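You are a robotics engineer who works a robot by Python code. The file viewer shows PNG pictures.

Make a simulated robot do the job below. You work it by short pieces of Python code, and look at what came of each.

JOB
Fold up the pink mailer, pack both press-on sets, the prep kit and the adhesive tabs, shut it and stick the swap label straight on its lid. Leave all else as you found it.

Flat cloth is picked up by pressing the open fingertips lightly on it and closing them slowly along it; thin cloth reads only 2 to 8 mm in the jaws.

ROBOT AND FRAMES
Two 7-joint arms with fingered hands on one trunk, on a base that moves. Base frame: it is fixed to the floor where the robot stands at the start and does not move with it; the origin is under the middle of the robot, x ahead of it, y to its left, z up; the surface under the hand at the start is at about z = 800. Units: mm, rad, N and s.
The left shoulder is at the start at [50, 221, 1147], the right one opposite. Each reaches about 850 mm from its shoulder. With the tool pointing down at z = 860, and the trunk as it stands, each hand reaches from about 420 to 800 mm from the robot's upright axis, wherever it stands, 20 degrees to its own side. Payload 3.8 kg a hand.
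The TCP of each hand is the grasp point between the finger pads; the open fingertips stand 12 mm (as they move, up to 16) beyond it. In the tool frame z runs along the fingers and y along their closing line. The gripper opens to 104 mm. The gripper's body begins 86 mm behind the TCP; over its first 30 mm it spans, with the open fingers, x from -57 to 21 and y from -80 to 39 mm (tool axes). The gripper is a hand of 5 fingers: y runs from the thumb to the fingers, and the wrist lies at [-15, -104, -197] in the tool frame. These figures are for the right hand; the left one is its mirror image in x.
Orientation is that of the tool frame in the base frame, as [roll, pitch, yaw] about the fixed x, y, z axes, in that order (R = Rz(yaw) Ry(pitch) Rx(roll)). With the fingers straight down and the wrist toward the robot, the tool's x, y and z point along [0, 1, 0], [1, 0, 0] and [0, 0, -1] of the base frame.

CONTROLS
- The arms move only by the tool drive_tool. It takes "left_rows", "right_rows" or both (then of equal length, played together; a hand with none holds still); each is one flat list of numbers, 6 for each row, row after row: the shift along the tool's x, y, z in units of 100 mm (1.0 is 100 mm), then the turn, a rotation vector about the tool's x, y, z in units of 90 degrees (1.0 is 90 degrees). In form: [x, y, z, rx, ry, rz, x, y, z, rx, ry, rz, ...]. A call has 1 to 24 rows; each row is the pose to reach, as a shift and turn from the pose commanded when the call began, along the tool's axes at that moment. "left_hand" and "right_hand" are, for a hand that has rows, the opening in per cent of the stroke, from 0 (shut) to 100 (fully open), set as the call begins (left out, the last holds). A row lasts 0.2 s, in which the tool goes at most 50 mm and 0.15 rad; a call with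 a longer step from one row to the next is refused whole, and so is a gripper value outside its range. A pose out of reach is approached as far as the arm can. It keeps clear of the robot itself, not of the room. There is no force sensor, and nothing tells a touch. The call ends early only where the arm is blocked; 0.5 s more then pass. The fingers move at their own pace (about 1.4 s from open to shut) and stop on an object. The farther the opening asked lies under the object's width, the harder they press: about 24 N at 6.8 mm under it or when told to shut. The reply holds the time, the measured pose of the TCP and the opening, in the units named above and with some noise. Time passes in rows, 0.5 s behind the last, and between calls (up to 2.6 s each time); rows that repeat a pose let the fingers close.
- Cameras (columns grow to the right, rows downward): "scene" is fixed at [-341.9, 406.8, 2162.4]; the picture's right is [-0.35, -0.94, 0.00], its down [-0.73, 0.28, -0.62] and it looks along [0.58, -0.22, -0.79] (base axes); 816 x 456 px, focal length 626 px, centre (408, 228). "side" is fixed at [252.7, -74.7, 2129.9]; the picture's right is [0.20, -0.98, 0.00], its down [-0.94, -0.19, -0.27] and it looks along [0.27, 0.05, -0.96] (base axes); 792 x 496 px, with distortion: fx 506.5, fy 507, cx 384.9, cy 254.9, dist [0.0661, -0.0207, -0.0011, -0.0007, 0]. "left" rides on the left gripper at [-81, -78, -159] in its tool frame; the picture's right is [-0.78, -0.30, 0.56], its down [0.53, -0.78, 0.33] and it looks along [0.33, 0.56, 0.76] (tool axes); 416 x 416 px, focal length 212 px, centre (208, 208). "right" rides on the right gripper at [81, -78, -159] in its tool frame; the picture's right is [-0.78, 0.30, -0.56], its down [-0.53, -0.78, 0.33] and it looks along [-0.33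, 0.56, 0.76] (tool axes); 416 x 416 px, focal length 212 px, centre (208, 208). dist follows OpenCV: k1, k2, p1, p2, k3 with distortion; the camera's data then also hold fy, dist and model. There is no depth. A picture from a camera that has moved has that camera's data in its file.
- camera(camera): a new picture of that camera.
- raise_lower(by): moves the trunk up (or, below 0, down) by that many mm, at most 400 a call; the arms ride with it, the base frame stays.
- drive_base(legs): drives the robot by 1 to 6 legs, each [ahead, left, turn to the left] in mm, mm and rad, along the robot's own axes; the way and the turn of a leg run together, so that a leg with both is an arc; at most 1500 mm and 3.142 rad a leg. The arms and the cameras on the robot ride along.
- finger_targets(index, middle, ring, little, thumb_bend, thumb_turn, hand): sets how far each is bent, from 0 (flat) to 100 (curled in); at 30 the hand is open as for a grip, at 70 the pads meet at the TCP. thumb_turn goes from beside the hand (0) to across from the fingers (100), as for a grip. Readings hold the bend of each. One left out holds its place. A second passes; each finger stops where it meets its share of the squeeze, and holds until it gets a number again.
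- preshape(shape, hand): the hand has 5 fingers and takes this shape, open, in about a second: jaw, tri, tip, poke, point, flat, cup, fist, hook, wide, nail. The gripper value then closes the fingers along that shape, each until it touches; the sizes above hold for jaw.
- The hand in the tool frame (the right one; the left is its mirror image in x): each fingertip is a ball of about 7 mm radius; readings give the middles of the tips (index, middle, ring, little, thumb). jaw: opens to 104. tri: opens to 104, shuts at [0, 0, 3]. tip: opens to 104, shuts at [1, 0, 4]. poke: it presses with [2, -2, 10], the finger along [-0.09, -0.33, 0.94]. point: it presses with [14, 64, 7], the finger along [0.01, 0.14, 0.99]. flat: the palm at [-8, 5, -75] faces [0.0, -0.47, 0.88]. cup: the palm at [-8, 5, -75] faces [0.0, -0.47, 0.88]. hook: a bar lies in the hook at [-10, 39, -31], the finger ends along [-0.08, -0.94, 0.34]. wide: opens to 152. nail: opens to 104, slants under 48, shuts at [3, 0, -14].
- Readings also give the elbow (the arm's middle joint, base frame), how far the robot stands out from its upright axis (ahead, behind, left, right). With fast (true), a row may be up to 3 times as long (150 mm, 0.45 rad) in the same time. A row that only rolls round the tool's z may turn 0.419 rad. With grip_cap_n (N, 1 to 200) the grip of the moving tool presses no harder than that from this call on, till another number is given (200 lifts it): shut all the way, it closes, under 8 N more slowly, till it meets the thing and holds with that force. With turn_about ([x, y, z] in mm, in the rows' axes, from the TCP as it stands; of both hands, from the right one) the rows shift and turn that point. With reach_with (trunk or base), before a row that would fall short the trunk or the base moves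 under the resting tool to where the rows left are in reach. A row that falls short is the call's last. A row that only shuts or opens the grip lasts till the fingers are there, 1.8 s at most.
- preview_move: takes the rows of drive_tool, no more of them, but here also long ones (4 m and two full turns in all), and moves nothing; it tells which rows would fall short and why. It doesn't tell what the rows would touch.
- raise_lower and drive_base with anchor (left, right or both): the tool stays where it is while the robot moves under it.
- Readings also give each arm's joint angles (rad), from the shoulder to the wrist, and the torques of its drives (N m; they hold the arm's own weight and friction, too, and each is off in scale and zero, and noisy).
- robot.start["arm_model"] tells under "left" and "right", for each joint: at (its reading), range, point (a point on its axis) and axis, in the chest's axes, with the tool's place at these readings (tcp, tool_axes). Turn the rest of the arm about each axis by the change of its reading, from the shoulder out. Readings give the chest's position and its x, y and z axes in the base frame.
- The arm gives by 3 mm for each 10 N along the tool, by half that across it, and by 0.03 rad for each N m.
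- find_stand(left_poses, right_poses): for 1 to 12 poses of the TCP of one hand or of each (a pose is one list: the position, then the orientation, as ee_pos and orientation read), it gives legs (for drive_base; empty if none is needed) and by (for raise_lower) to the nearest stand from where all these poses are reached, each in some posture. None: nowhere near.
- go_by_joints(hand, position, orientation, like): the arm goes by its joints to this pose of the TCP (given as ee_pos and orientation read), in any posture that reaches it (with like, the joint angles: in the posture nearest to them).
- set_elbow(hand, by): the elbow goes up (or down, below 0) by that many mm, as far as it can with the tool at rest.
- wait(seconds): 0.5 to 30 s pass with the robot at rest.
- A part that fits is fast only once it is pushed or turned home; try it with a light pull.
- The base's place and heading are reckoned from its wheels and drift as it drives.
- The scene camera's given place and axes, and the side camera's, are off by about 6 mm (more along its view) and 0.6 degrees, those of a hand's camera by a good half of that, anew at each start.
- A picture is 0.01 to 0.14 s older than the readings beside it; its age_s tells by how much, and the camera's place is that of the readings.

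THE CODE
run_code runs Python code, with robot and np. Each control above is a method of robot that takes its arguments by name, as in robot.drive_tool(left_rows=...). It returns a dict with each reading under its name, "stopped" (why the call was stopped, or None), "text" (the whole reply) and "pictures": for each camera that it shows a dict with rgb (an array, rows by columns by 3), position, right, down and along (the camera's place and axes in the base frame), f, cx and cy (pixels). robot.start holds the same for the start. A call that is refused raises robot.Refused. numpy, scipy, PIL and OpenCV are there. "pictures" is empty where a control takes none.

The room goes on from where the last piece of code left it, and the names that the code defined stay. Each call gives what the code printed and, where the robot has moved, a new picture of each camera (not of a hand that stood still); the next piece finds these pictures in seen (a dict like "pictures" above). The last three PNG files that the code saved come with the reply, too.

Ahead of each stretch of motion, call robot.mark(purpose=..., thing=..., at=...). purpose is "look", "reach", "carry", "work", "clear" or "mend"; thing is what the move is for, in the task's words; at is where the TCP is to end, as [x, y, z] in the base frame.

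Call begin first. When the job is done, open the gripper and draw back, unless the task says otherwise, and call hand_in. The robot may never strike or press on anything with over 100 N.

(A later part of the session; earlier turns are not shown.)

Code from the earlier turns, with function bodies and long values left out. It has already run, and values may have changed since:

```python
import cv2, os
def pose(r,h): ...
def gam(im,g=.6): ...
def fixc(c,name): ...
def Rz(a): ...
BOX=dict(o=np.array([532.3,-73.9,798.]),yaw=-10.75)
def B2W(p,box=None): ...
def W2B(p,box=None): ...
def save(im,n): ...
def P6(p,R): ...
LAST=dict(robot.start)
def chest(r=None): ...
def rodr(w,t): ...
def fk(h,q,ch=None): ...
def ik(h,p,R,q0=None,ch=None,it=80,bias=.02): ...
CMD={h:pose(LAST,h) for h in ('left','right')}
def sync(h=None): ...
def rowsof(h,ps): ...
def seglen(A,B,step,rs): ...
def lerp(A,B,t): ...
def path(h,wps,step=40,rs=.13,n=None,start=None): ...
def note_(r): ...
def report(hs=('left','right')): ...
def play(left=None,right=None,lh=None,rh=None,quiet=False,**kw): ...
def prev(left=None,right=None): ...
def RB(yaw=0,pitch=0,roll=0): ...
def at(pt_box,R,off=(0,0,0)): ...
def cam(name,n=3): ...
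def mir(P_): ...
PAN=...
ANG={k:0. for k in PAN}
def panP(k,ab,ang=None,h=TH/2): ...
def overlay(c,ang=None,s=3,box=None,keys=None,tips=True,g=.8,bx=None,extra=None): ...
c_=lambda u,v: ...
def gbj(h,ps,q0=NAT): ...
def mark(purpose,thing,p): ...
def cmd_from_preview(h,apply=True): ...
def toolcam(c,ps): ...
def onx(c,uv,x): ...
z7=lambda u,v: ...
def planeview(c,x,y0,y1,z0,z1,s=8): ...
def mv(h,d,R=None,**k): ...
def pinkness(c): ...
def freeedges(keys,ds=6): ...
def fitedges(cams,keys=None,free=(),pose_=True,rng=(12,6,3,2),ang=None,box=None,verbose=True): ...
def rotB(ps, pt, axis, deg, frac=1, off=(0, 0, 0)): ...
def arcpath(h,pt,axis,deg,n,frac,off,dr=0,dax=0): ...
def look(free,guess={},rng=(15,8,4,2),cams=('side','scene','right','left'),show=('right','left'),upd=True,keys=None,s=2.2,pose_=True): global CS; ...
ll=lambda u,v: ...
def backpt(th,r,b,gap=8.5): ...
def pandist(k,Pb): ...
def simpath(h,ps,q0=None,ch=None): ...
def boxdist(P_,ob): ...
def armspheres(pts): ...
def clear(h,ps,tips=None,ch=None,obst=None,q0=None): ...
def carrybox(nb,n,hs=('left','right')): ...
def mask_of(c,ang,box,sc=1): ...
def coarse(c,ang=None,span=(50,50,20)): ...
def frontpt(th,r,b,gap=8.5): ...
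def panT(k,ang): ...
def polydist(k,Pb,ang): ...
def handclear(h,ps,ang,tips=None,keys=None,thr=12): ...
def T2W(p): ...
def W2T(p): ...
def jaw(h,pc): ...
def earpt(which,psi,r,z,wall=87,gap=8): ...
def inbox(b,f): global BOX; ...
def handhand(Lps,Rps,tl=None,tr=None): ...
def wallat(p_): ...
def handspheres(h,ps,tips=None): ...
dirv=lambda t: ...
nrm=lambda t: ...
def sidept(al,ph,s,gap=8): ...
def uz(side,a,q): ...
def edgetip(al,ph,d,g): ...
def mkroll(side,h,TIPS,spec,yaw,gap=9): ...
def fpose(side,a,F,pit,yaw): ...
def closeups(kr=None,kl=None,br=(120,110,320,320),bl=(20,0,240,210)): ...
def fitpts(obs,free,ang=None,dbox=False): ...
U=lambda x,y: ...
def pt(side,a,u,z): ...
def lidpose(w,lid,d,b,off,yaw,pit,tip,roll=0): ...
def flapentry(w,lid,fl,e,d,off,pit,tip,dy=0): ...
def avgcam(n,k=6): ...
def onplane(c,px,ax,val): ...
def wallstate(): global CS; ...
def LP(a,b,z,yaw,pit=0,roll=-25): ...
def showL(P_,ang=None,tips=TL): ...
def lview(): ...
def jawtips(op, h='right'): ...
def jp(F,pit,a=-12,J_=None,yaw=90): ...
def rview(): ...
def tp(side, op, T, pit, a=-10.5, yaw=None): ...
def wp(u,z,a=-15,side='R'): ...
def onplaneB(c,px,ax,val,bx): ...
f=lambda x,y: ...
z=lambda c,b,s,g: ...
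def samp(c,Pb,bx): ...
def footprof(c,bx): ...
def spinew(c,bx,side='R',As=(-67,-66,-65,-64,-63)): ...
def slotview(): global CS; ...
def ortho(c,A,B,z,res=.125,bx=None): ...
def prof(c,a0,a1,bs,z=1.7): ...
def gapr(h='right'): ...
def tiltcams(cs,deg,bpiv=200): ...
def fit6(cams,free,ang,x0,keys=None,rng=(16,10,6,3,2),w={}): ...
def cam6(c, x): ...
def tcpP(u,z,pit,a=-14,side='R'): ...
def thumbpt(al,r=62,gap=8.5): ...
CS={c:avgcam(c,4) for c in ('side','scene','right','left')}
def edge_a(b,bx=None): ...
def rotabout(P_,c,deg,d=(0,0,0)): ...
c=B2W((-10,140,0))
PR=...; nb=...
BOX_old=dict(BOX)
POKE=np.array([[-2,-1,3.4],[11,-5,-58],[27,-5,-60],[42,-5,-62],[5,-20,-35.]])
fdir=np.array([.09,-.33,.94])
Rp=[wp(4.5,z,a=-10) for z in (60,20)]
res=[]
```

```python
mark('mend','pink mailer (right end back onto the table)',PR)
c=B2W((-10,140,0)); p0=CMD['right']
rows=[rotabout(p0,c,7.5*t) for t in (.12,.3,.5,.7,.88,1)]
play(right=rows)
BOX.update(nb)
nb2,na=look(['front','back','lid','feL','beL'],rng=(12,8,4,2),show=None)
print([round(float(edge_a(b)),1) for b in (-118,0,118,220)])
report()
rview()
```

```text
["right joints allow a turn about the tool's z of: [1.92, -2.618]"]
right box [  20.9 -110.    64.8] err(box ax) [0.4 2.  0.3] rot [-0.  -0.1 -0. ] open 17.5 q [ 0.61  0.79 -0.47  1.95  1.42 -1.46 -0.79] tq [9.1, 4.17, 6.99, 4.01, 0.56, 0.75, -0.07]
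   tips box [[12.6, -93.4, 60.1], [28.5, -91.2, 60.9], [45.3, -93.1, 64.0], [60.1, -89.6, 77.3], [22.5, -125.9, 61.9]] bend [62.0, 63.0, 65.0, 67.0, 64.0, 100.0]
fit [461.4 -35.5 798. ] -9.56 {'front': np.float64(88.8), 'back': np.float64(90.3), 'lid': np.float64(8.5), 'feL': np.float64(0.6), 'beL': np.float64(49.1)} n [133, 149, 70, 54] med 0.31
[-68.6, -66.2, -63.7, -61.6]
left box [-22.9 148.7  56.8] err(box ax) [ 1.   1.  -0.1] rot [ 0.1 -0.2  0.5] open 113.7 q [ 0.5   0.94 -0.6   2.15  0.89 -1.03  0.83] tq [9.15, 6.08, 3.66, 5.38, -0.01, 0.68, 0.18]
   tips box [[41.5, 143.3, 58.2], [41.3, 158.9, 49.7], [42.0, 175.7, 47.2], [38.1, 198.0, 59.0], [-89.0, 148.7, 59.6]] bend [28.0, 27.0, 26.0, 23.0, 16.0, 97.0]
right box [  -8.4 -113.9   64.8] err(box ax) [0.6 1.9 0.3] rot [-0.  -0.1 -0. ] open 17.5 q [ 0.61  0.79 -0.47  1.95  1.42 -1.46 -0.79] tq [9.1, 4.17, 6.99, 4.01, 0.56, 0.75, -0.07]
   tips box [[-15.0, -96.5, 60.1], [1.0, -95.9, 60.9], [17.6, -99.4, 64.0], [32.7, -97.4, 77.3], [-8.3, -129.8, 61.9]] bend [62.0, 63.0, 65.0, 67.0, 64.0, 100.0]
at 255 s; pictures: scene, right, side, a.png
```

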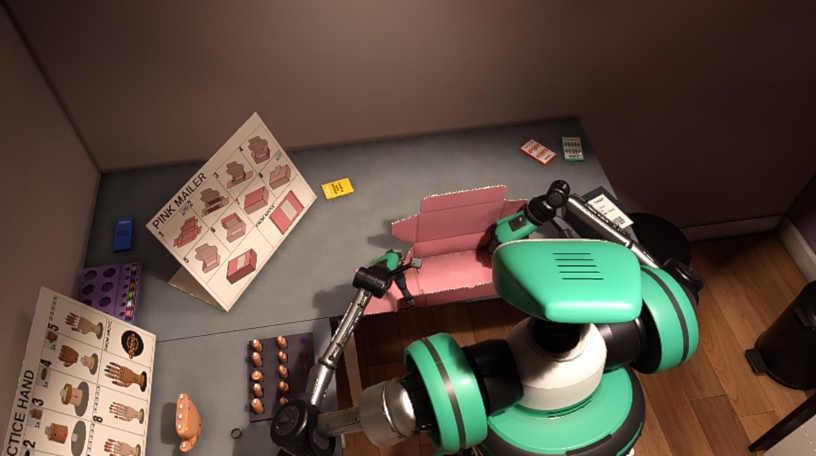

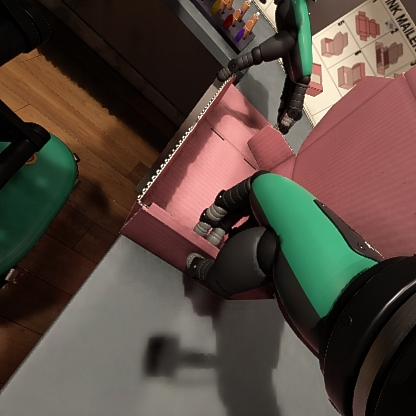

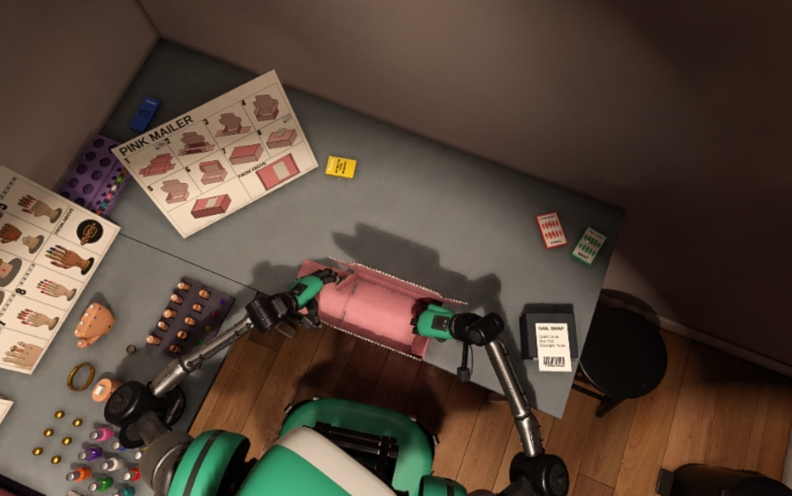

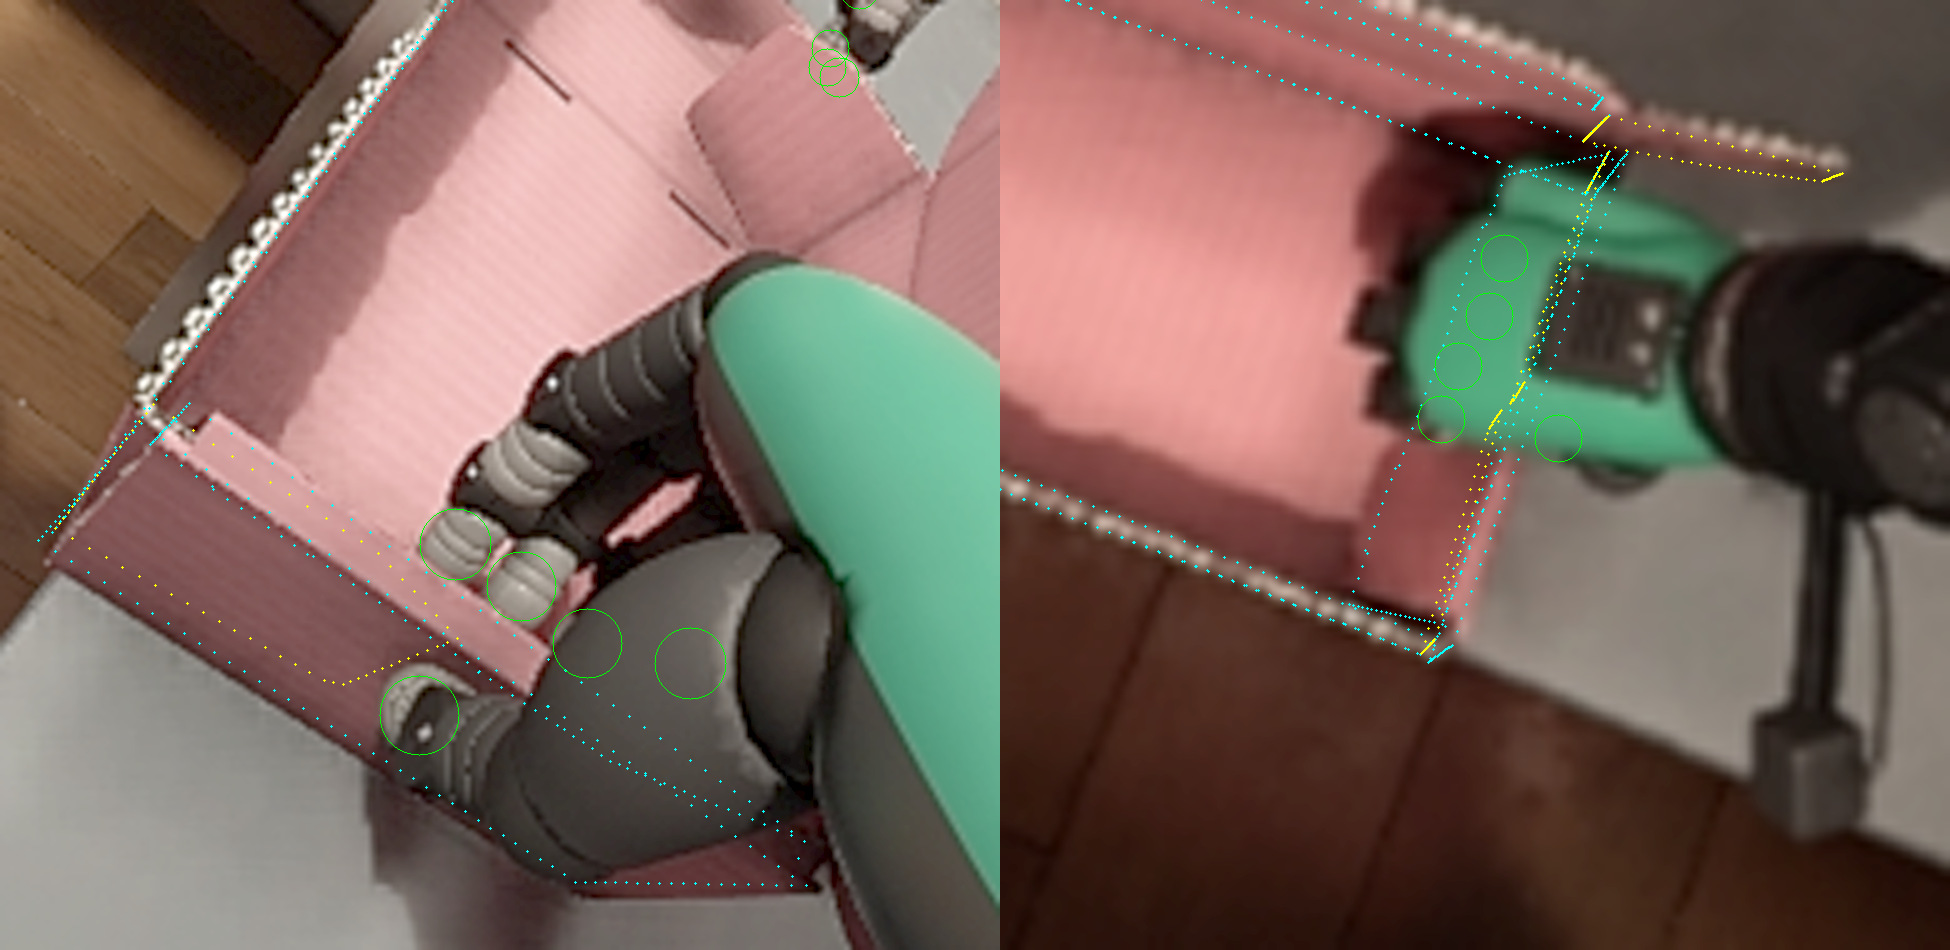

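```python
import re,ast
def truetips(h):
    t=robot.preview_move(**{h+'_rows':[0.]*6})['text']
    m=re.search(h+r' fingertips[^\[]*(\[\[.*?\]\])',t); return np.array(ast.literal_eval(m.group(1)))
print(W2B(truetips('right')).round(1).tolist()); print(W2B(truetips('right')).round(1).tolist())
P1=(B2W(W2B(CMD['right'][0])*[1,0,0]+[0,-116,35]),RB(90,0))
mark('work','right inner wall of the mailer',P1)
play(right=path('right',[P1],n=10)); gapr()
print(W2B(truetips('right')).round(1).tolist())
slotview()
```

```text
[[-16.0, -99.5, 62.0], [1.0, -98.7, 62.0], [17.7, -101.0, 64.0], [32.4, -98.5, 77.0], [-8.9, -129.8, 63.0]]
[[-16.0, -99.5, 62.0], [1.0, -98.7, 62.0], [17.7, -101.0, 64.0], [32.4, -98.5, 77.0], [-8.9, -129.8, 63.0]]
["right joints allow a turn about the tool's z of: [2.094, -2.618]"]
right box [  -6.2 -115.7   35.3] err(box ax) [2.7 0.3 0.3] rot [-0.2  0.   0.1] open 18.2 q [ 0.54  0.8  -0.48  1.94  1.36 -1.38 -0.77] tq [8.19, 5.2, 6.79, 3.94, 0.55, 0.53, -0.09]
   tips box [[-11.9, -99.8, 31.6], [4.3, -99.5, 31.5], [21.5, -101.8, 33.9], [35.8, -102.1, 47.7], [-6.0, -129.5, 32.7]] bend [64.0, 63.0, 65.0, 67.0, 64.0, 100.0]
gaps [15.3 15.6 13.3] open 18.2
[[-15.1, -99.4, 32.0], [2.2, -99.5, 31.0], [18.8, -101.8, 34.0], [32.9, -101.4, 47.0], [-8.9, -129.8, 32.0]]
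fit [462.1 -38.2 798. ] -9.19 {'front': np.float64(89.8), 'back': np.float64(91.3), 'lid': np.float64(7.0)} n [133, 151, 93] med 0.27
edges [[-2.4, 7.8], [-2.3, 8.1], [-2.3, 7.9], [-2.6, 8.0], [-2.3, 8.0]] width 10.3
left slot b 112.1 foot profile u=-4..19 [38, 43, 47, 47, 46, 45, 44, 45, 46, 46, 45, 44, 42, 39, 37, 34, 30, 26, 23, 26, 32, 39, 44, 47]
at 258 s; pictures: scene, right, side, a.png
```

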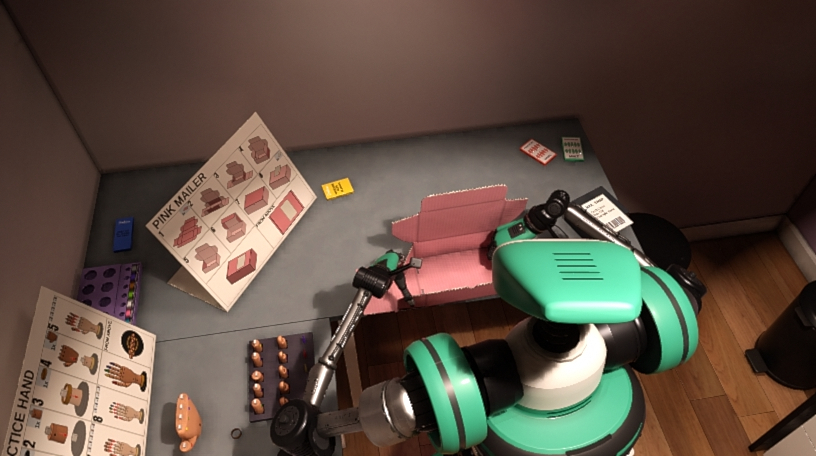

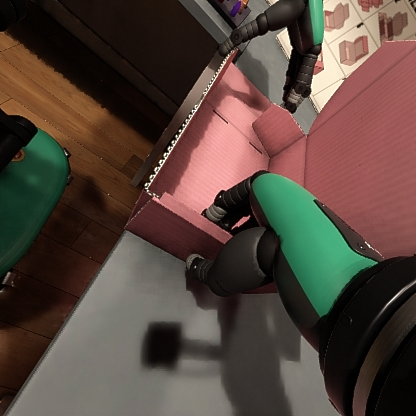

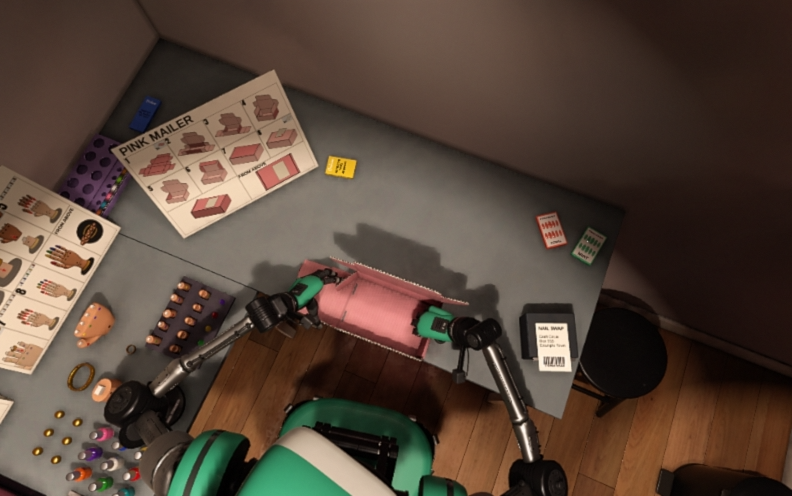

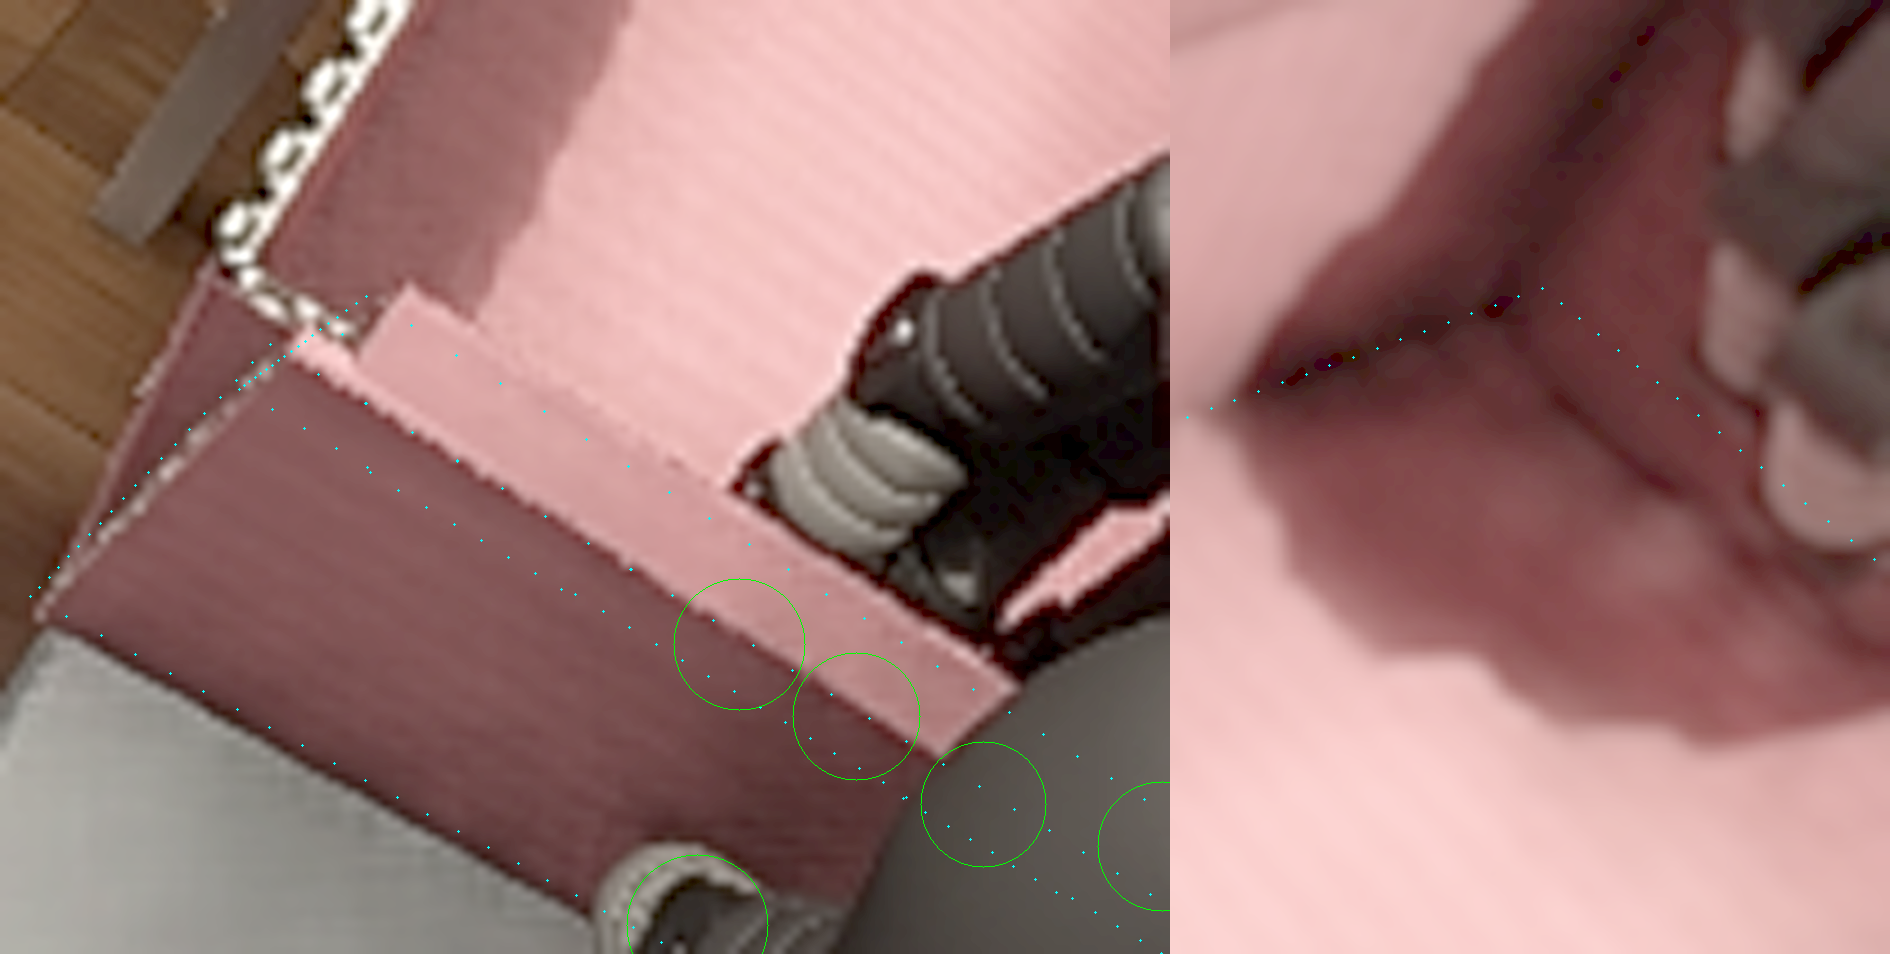

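```python
P1=(B2W((-7,-114.6,21)),RB(90,0))
play(right=path('right',[P1],n=7),rh=8.6); gapr()
print(W2B(truetips('right')).round(1).tolist())
slotview()
print(W2B(truetips('right')).round(1).tolist())
```

```text
["right joints allow a turn about the tool's z of: [2.618, -2.618]"]
right box [  -6.1 -114.1   21.2] err(box ax) [0.9 0.5 0.2] rot [-0.1  0.  -0.2] open 12.3 q [ 0.52  0.79 -0.49  1.91  1.35 -1.36 -0.8 ] tq [8.44, 4.58, 6.91, 3.97, 0.46, 0.45, -0.06]
   tips box [[-12.5, -101.2, 17.6], [4.6, -100.9, 17.4], [21.4, -101.2, 22.1], [36.2, -102.1, 33.4], [-6.6, -126.0, 18.7]] bend [66.0, 65.0, 66.0, 68.0, 66.0, 100.0]
gaps [10.4 10.7 10.5] open 12.3
[[-13.3, -100.2, 18.0], [4.2, -101.4, 18.0], [21.4, -101.6, 21.0], [35.7, -102.4, 33.0], [-7.0, -126.5, 19.0]]
fit [461.  -35.8 798. ] -9.19 {'front': np.float64(90.7), 'back': np.float64(90.7), 'lid': np.float64(7.3)} n [118, 161, 98] med 0.27
edges [[-2.0, 9.2], [-1.6, 9.1], [-1.9, 9.2], [-1.6, 8.9], [-1.8, 8.7]] width 10.7
left slot b 111.9 foot profile u=-4..19 [50, 58, 62, 65, 66, 68, 72, 75, 75, 74, 72, 64, 54, 42, 38, 42, 51, 58, 61, 62, 63, 63, 63, 63]
[[-11.8, -102.4, 18.0], [5.6, -103.6, 18.0], [22.9, -103.8, 21.0], [37.2, -104.6, 33.0], [-5.5, -128.7, 19.0]]
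at 260 s; pictures: scene, right, side, a.png
```

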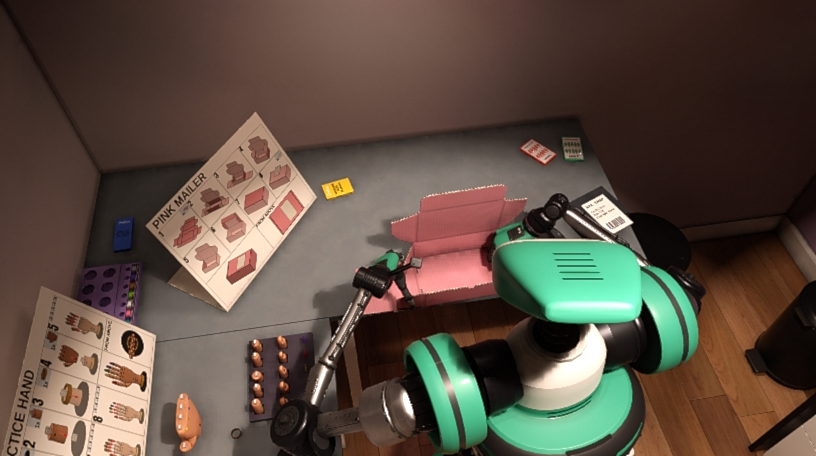

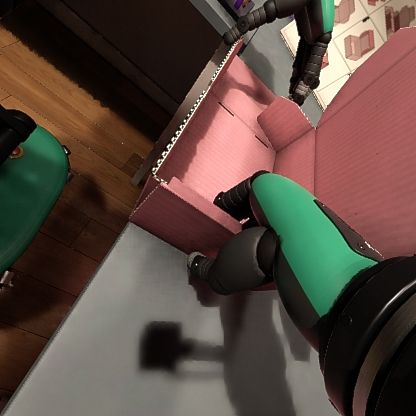

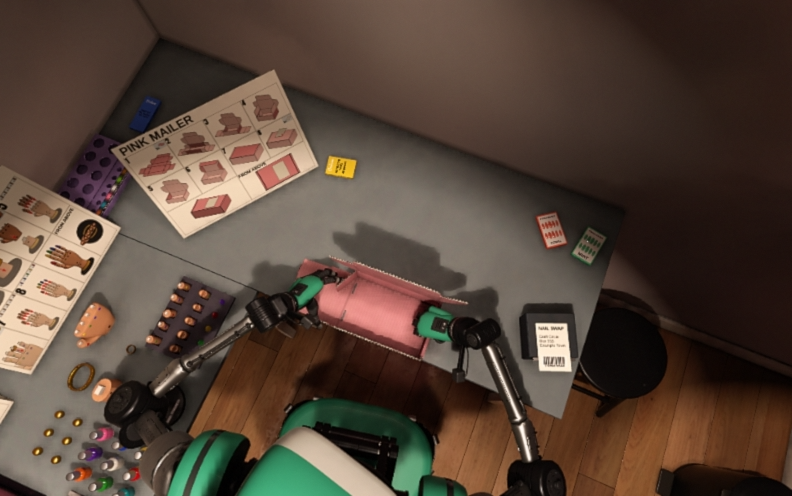

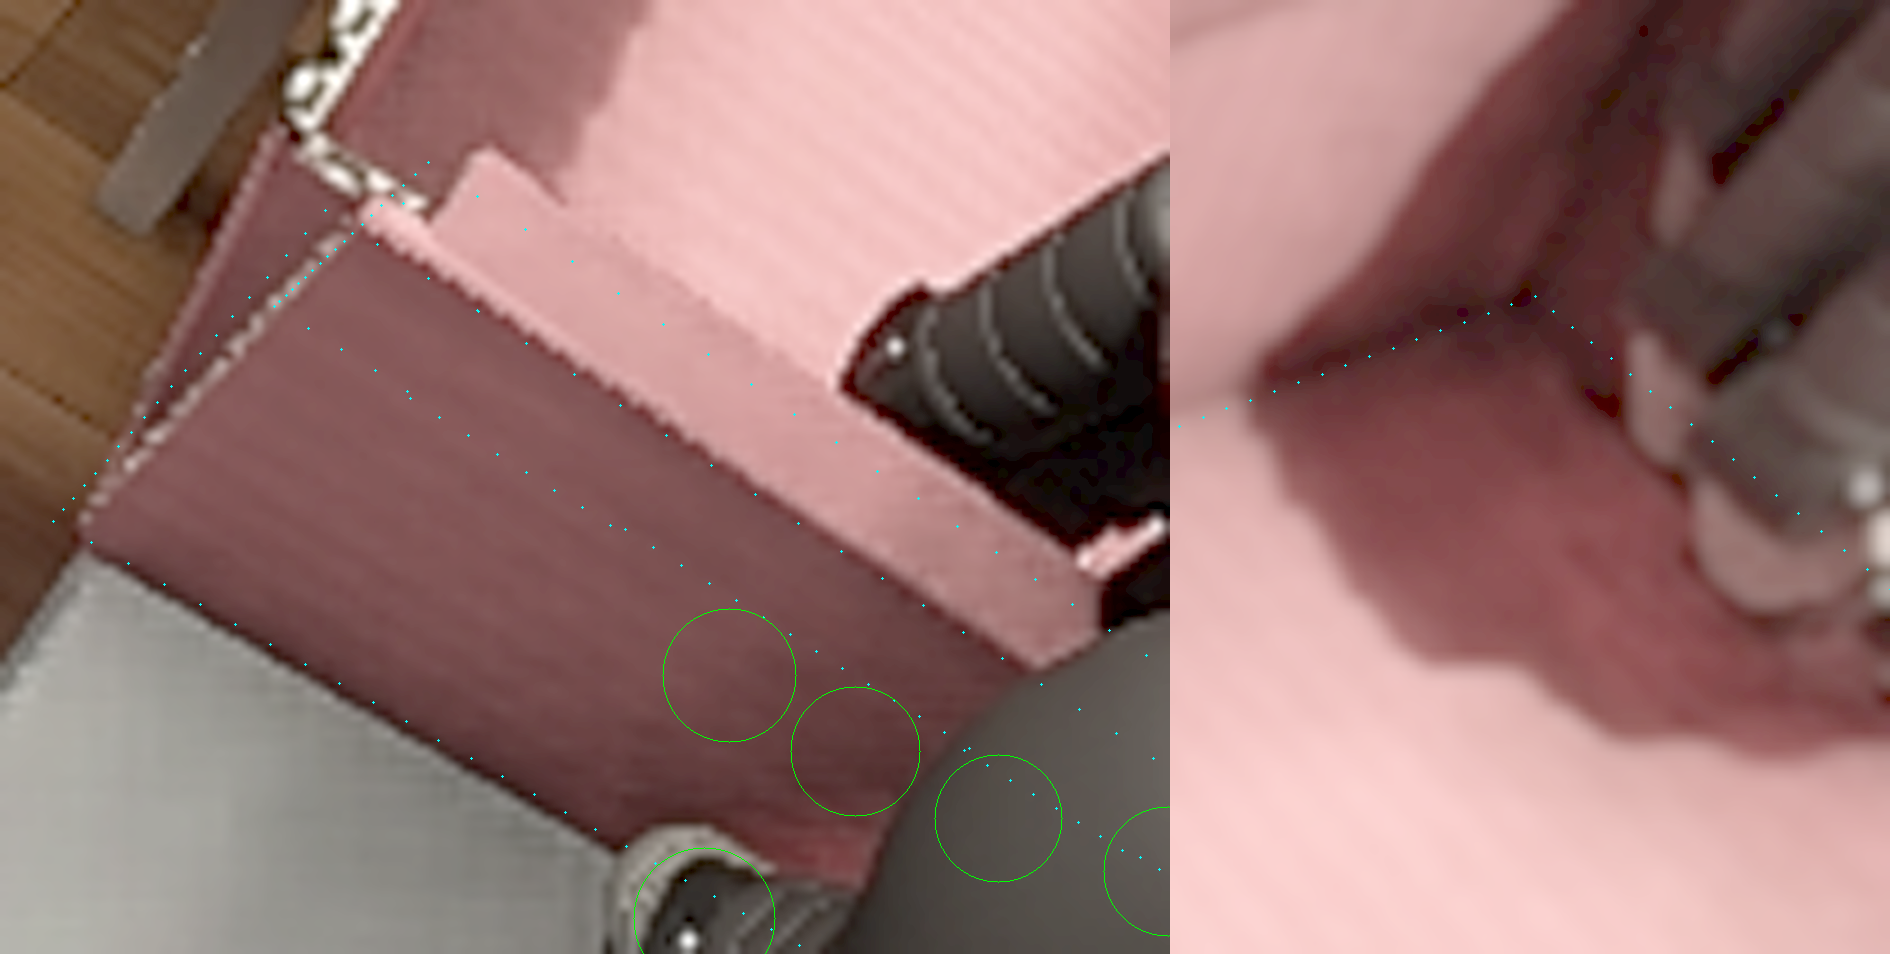

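```python
P1=(CMD['right'][0]-[0,0,6],CMD['right'][1])
play(right=path('right',[P1],n=5),rh=6.55); gapr()
slotview()
print(W2B(truetips('right')).round(1).tolist())
```

```text
["right joints allow a turn about the tool's z of: [2.618, -2.618]"]
right box [  -4.3 -115.8   15.8] err(box ax) [1.3 1.  0.8] rot [-0.1 -0.1 -0.1] open 10.7 q [ 0.52  0.78 -0.49  1.9   1.35 -1.35 -0.81] tq [7.85, 4.68, 6.16, 3.28, 0.38, 0.42, -0.12]
   tips box [[-10.8, -103.5, 12.9], [6.2, -103.1, 12.7], [23.0, -104.3, 15.1], [38.4, -104.8, 28.0], [-4.3, -126.3, 13.2]] bend [67.0, 66.0, 67.0, 69.0, 67.0, 100.0]
gaps [8.4 8.8 7.7] open 10.7
fit [461.4 -34.4 798. ] -9.27 {'front': np.float64(91.2), 'back': np.float64(89.8), 'lid': np.float64(8.6)} n [123, 159, 98] med 0.25
edges [[-2.5, 8.8], [-2.1, 8.7], [-2.4, 8.7], [-2.1, 8.8], [-2.4, 8.7]] width 11.1
left slot b 112.2 foot profile u=-4..19 [30, 35, 43, 55, 68, 79, 86, 90, 91, 90, 89, 83, 80, 76, 69, 62, 52, 50, 53, 58, 62, 63, 63, 65]
[[-11.5, -105.8, 12.0], [5.6, -105.1, 12.0], [23.0, -106.3, 15.0], [37.3, -107.0, 27.0], [-5.6, -129.2, 12.0]]
at 262 s; pictures: scene, right, side, a.png
```

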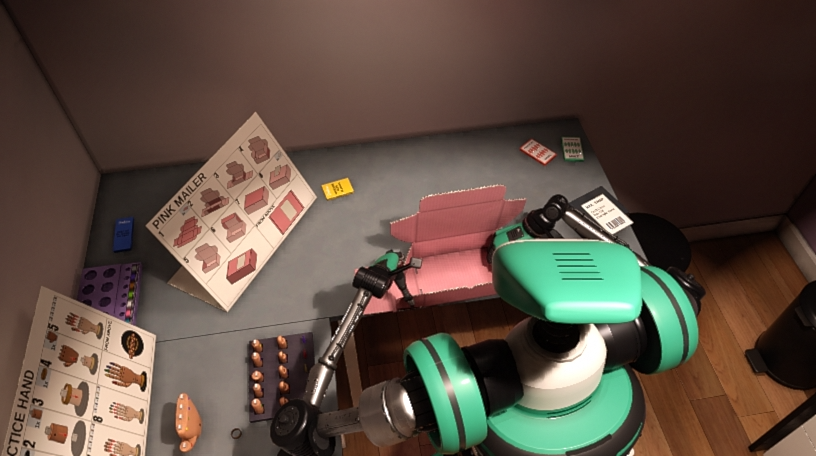

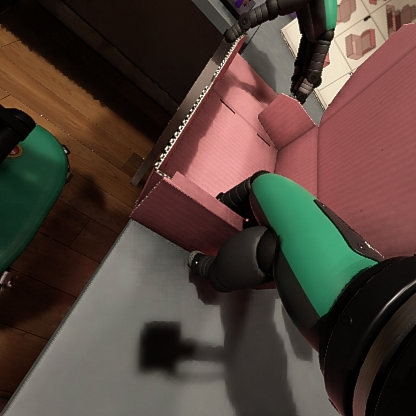

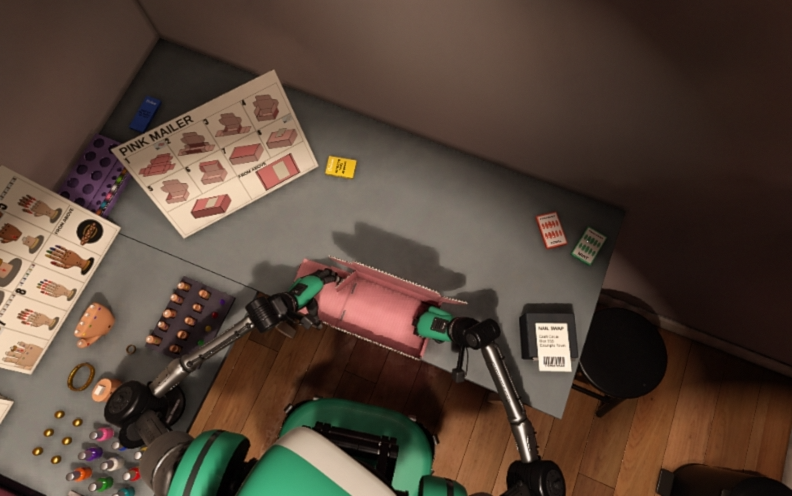

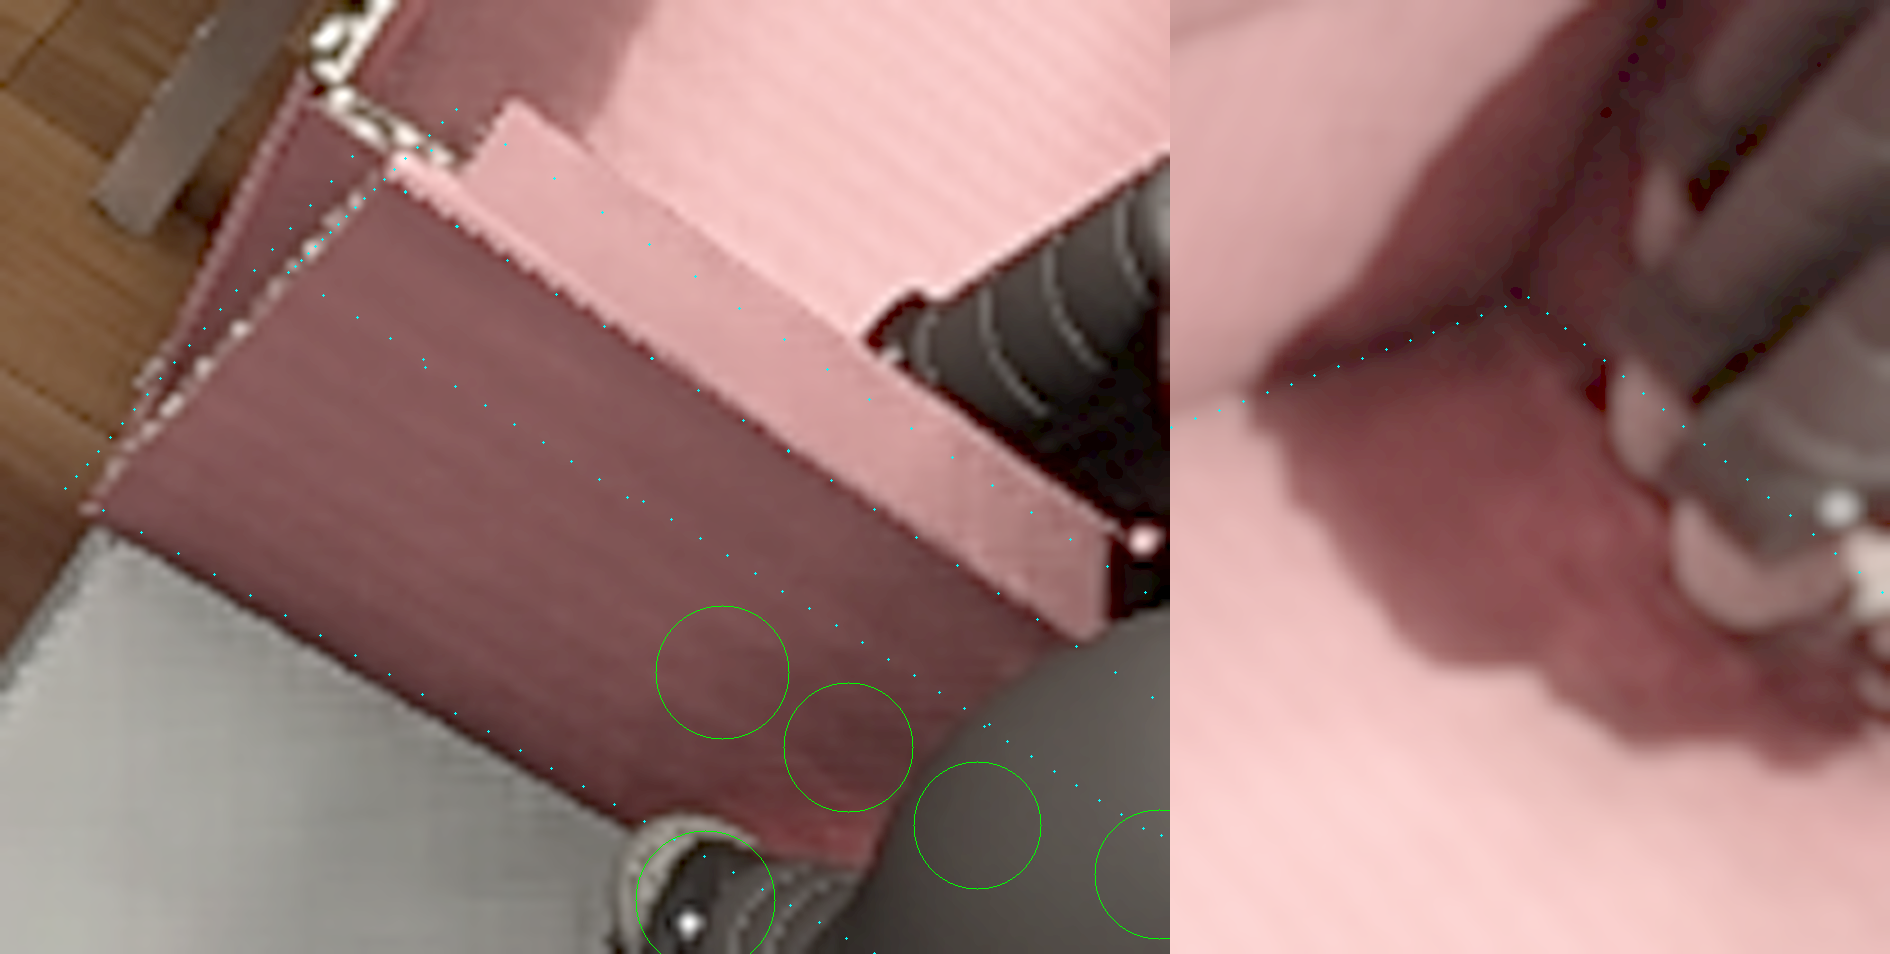

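```python
RP=RB(-35,45,0)
def pk(a,b,z,R_=None,tip=None): return at((a,b,z),RP if R_ is None else R_,POKE[0] if tip is None else tip)
Pup=(B2W((-35,135,125)),RB(-8,15,-15))
Pab=pk(-55,-114,105)
pl=path('left',[Pup]); pl2=path('left',[Pab],start=Pup)
prev(left=pl+pl2+[pk(-55,-114,72)])
for P_ in pl: print(W2B(P_[0]).round(0),handclear('left',P_,ANG,thr=5))
print([handhand([P_],[CMD['right']],tl=POKE) for P_ in pl2+[pk(-55,-114,82)]])
mark('reach','top of the right wall of the mailer',Pab)
pl=path('left',[(CMD['left'][0]+[0,0,35],CMD['left'][1]),Pup])
play(left=pl,quiet=True)
note_(robot.preshape(shape='poke',hand='left')); report(['left']); print(LAST['left_fingertips'])
slotview()
```

```text
every row is in reach
[-27. 143.  80.] {'beL': (3.0, 23)}
[-31. 139. 102.] {}
[-35. 135. 125.] {}
[163, 129, 95, 64, 37, 23, 20, 21]
["left joints allow a turn about the tool's z of: [3.84, -1.047]"]
left box [-34.7 134.  124.8] err(box ax) [ 0.3 -1.  -0.2] rot [-0.1  0.  -0.1] open 0.2 q [ 0.49  1.   -0.56  2.4   0.63 -1.04  0.9 ] tq [7.78, 5.98, 4.19, 4.85, -0.56, 0.56, 0.26]
   tips box [[-29.8, 129.8, 122.4], [-45.9, 155.3, 163.0], [-49.0, 171.8, 162.2], [-51.3, 186.8, 165.5], [-44.6, 134.7, 161.7]] bend [69.0, 91.0, 91.0, 93.0, 100.0, 93.0]
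[[-2.7, 4.5, 4.5], [8.9, -2.7, -44.2], [24.5, -7.1, -48.8], [37.7, -9.5, -56.7], [-10.2, -0.4, -36.8]]
fit [461.7 -35.6 798. ] -9.85 {'front': np.float64(91.2), 'back': np.float64(92.0), 'lid': np.float64(4.1)} n [95, 149, 53] med 0.32
edges [[0.1, 11.0], [-0.2, 11.0], [-0.4, 11.1], [-0.1, 11.0], [-0.4, 11.0]] width 11.2
left slot b 113.2 foot profile u=-4..19 [69, 72, 74, 73, 72, 70, 70, 71, 73, 74, 76, 78, 82, 86, 88, 84, 74, 62, 53, 48, 45, 44, 42, 40]
at 265 s; pictures: scene, left, side, a.png
```

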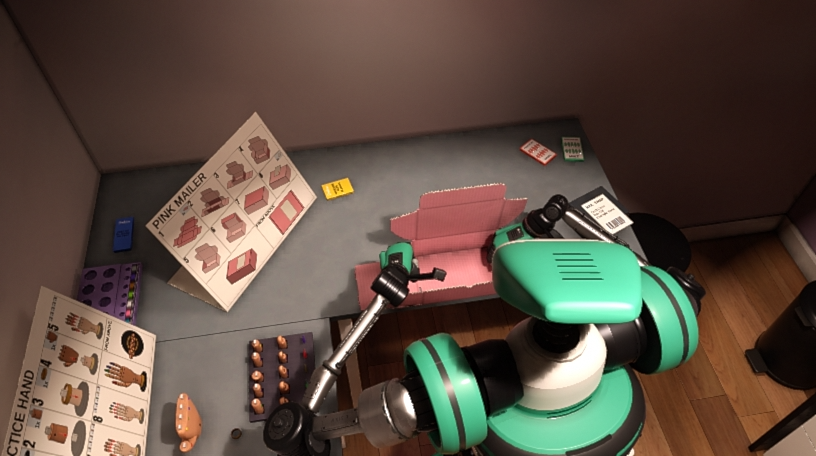

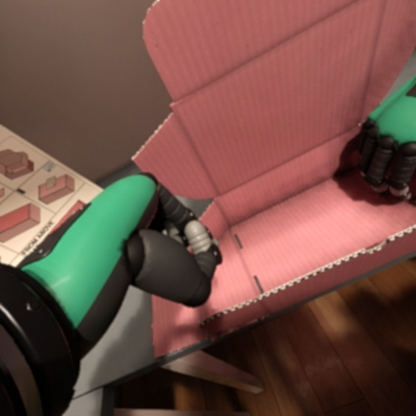

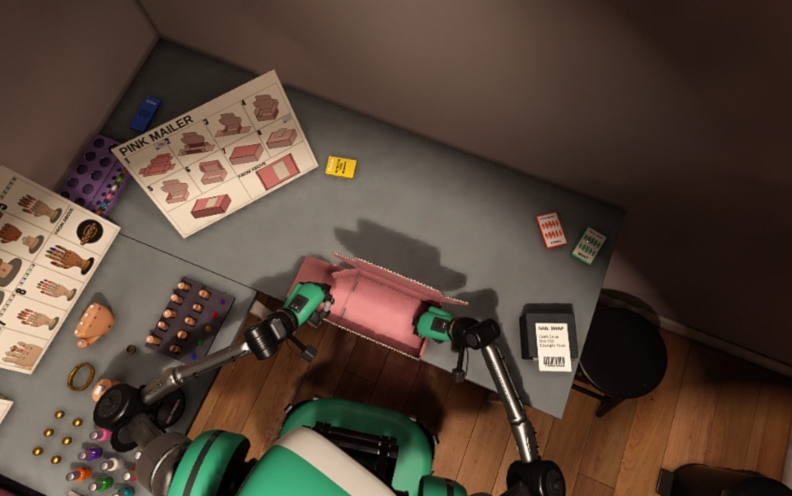

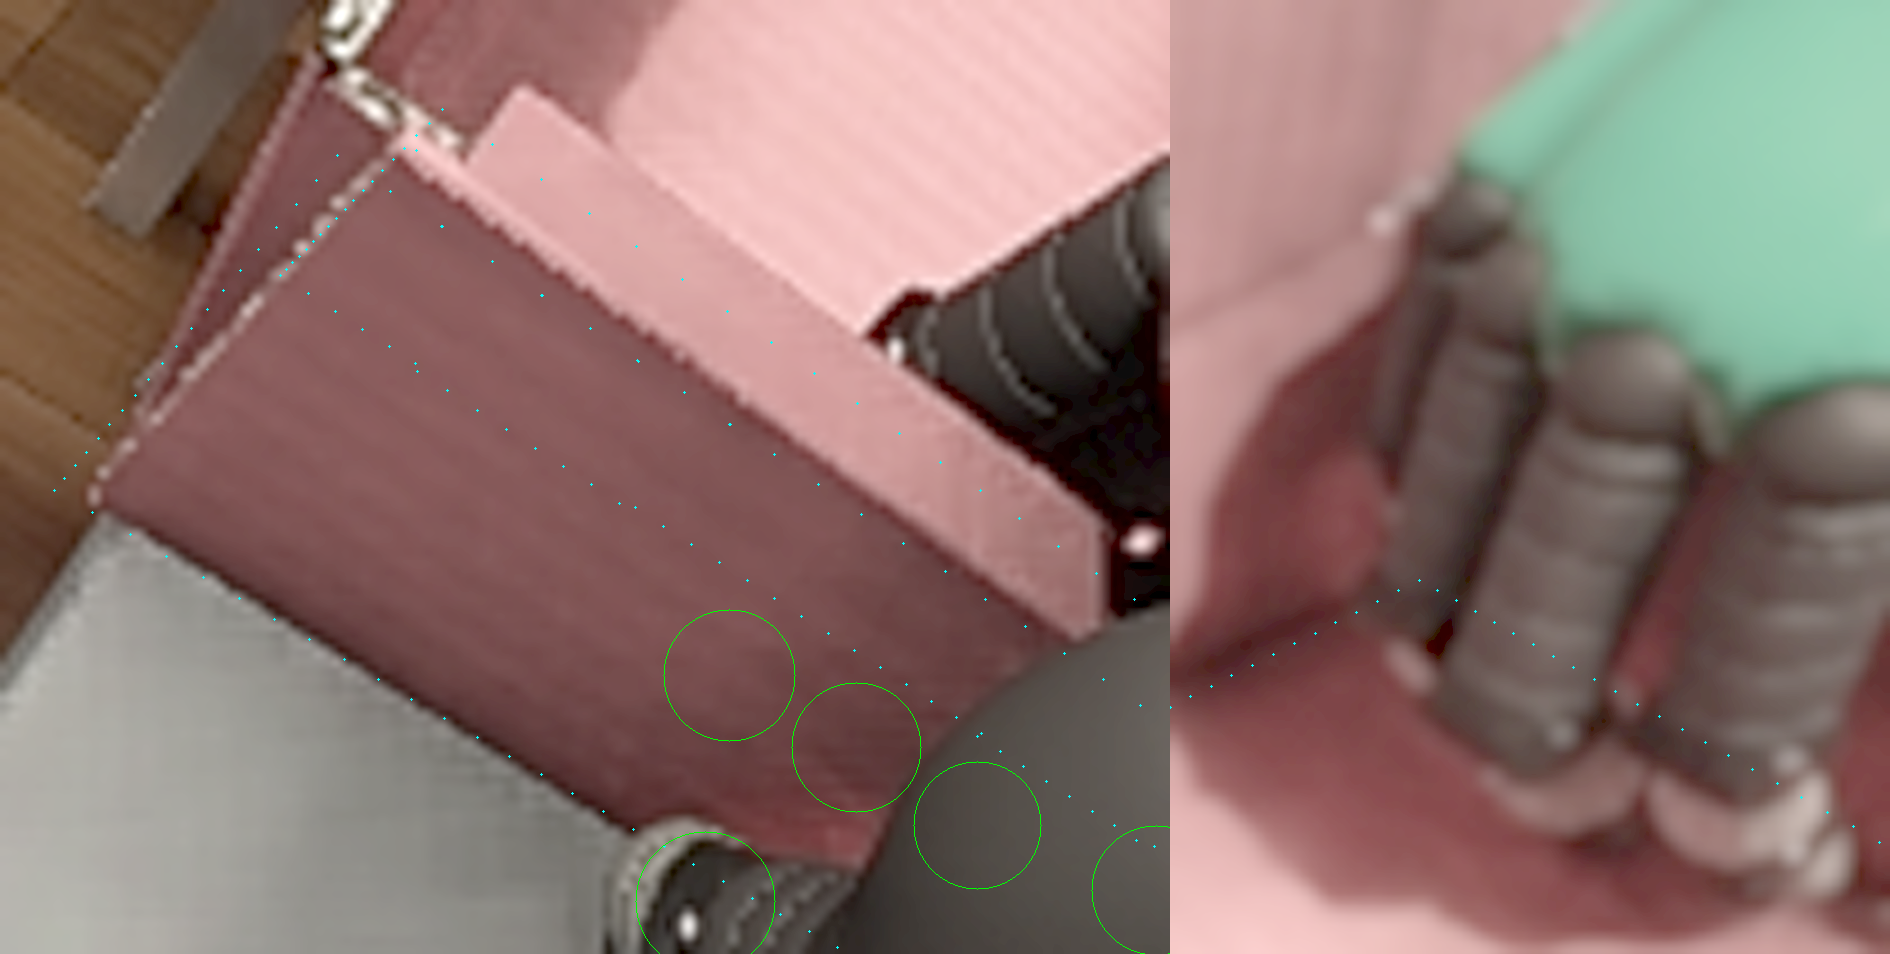

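```python
BOX.update({'o':np.array([461.5,-35.0,798.]),'yaw':-9.5})
TT=truetips('left'); p,R=pose(LAST,'left'); tl=(TT-p)@R; print(tl.round(1).tolist())
TR=W2B(truetips('right')); print(TR.round(1).tolist())
POKE=tl.copy()
RP=RB(-35,45,0)
Pab=pk(-55,TR[:3,1].mean()-7.2-1,95)
rows=path('left',[pk(-50,-60,118,RB(-28,38,-4)),Pab],step=45)
print([handhand([P_],[CMD['right']],tl=POKE) for P_ in rows],[handclear('left',P_,ANG,POKE,thr=15) for P_ in rows])
play(left=rows)
CS={c:avgcam(c,4) for c in ('side','scene','right','left')}
save(np.hstack([overlay(CS['right'],s=6,box=(90,110,250,270),g=.6,keys=[]),overlay(CS['left'],s=6,box=(130,130,290,290),g=.6,keys=[])]),'a.png')
```

```text
[[-0.5, 4.1, 3.2], [10.3, -3.0, -45.7], [26.2, -7.1, -50.1], [39.2, -9.7, -57.7], [-10.1, -0.4, -37.2]]
[[-11.4, -104.3, 12.0], [5.8, -104.5, 12.0], [23.2, -105.6, 15.0], [37.7, -107.2, 27.0], [-5.3, -128.6, 12.0]]
[156, 116, 77, 44, 24, 19] [{}, {}, {}, {}, {}, {'outR': (13.0, 18), 'spR': (10.3, 18), 'inR': (10.3, 18)}]
["left joints allow a turn about the tool's z of: [2.793, -0.698]"]
left box [ -58.5 -110.8   92.5] err(box ax) [ 0.4 -1.2 -1.8] rot [-0.   0.2  0.2] open 0.2 q [ 0.39  0.46 -1.1   2.2  -0.42 -0.64  0.82] tq [6.6, -0.61, 1.78, 7.81, -0.48, 0.61, 0.34]
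   tips box [[-57.9, -114.9, 91.4], [-82.8, -82.3, 123.7], [-80.0, -64.7, 126.5], [-77.4, -50.8, 129.6], [-87.6, -98.2, 119.4]] bend [71.0, 93.0, 95.0, 96.0, 100.0, 100.0]
at 267 s; pictures: scene, left, side, a.png
```

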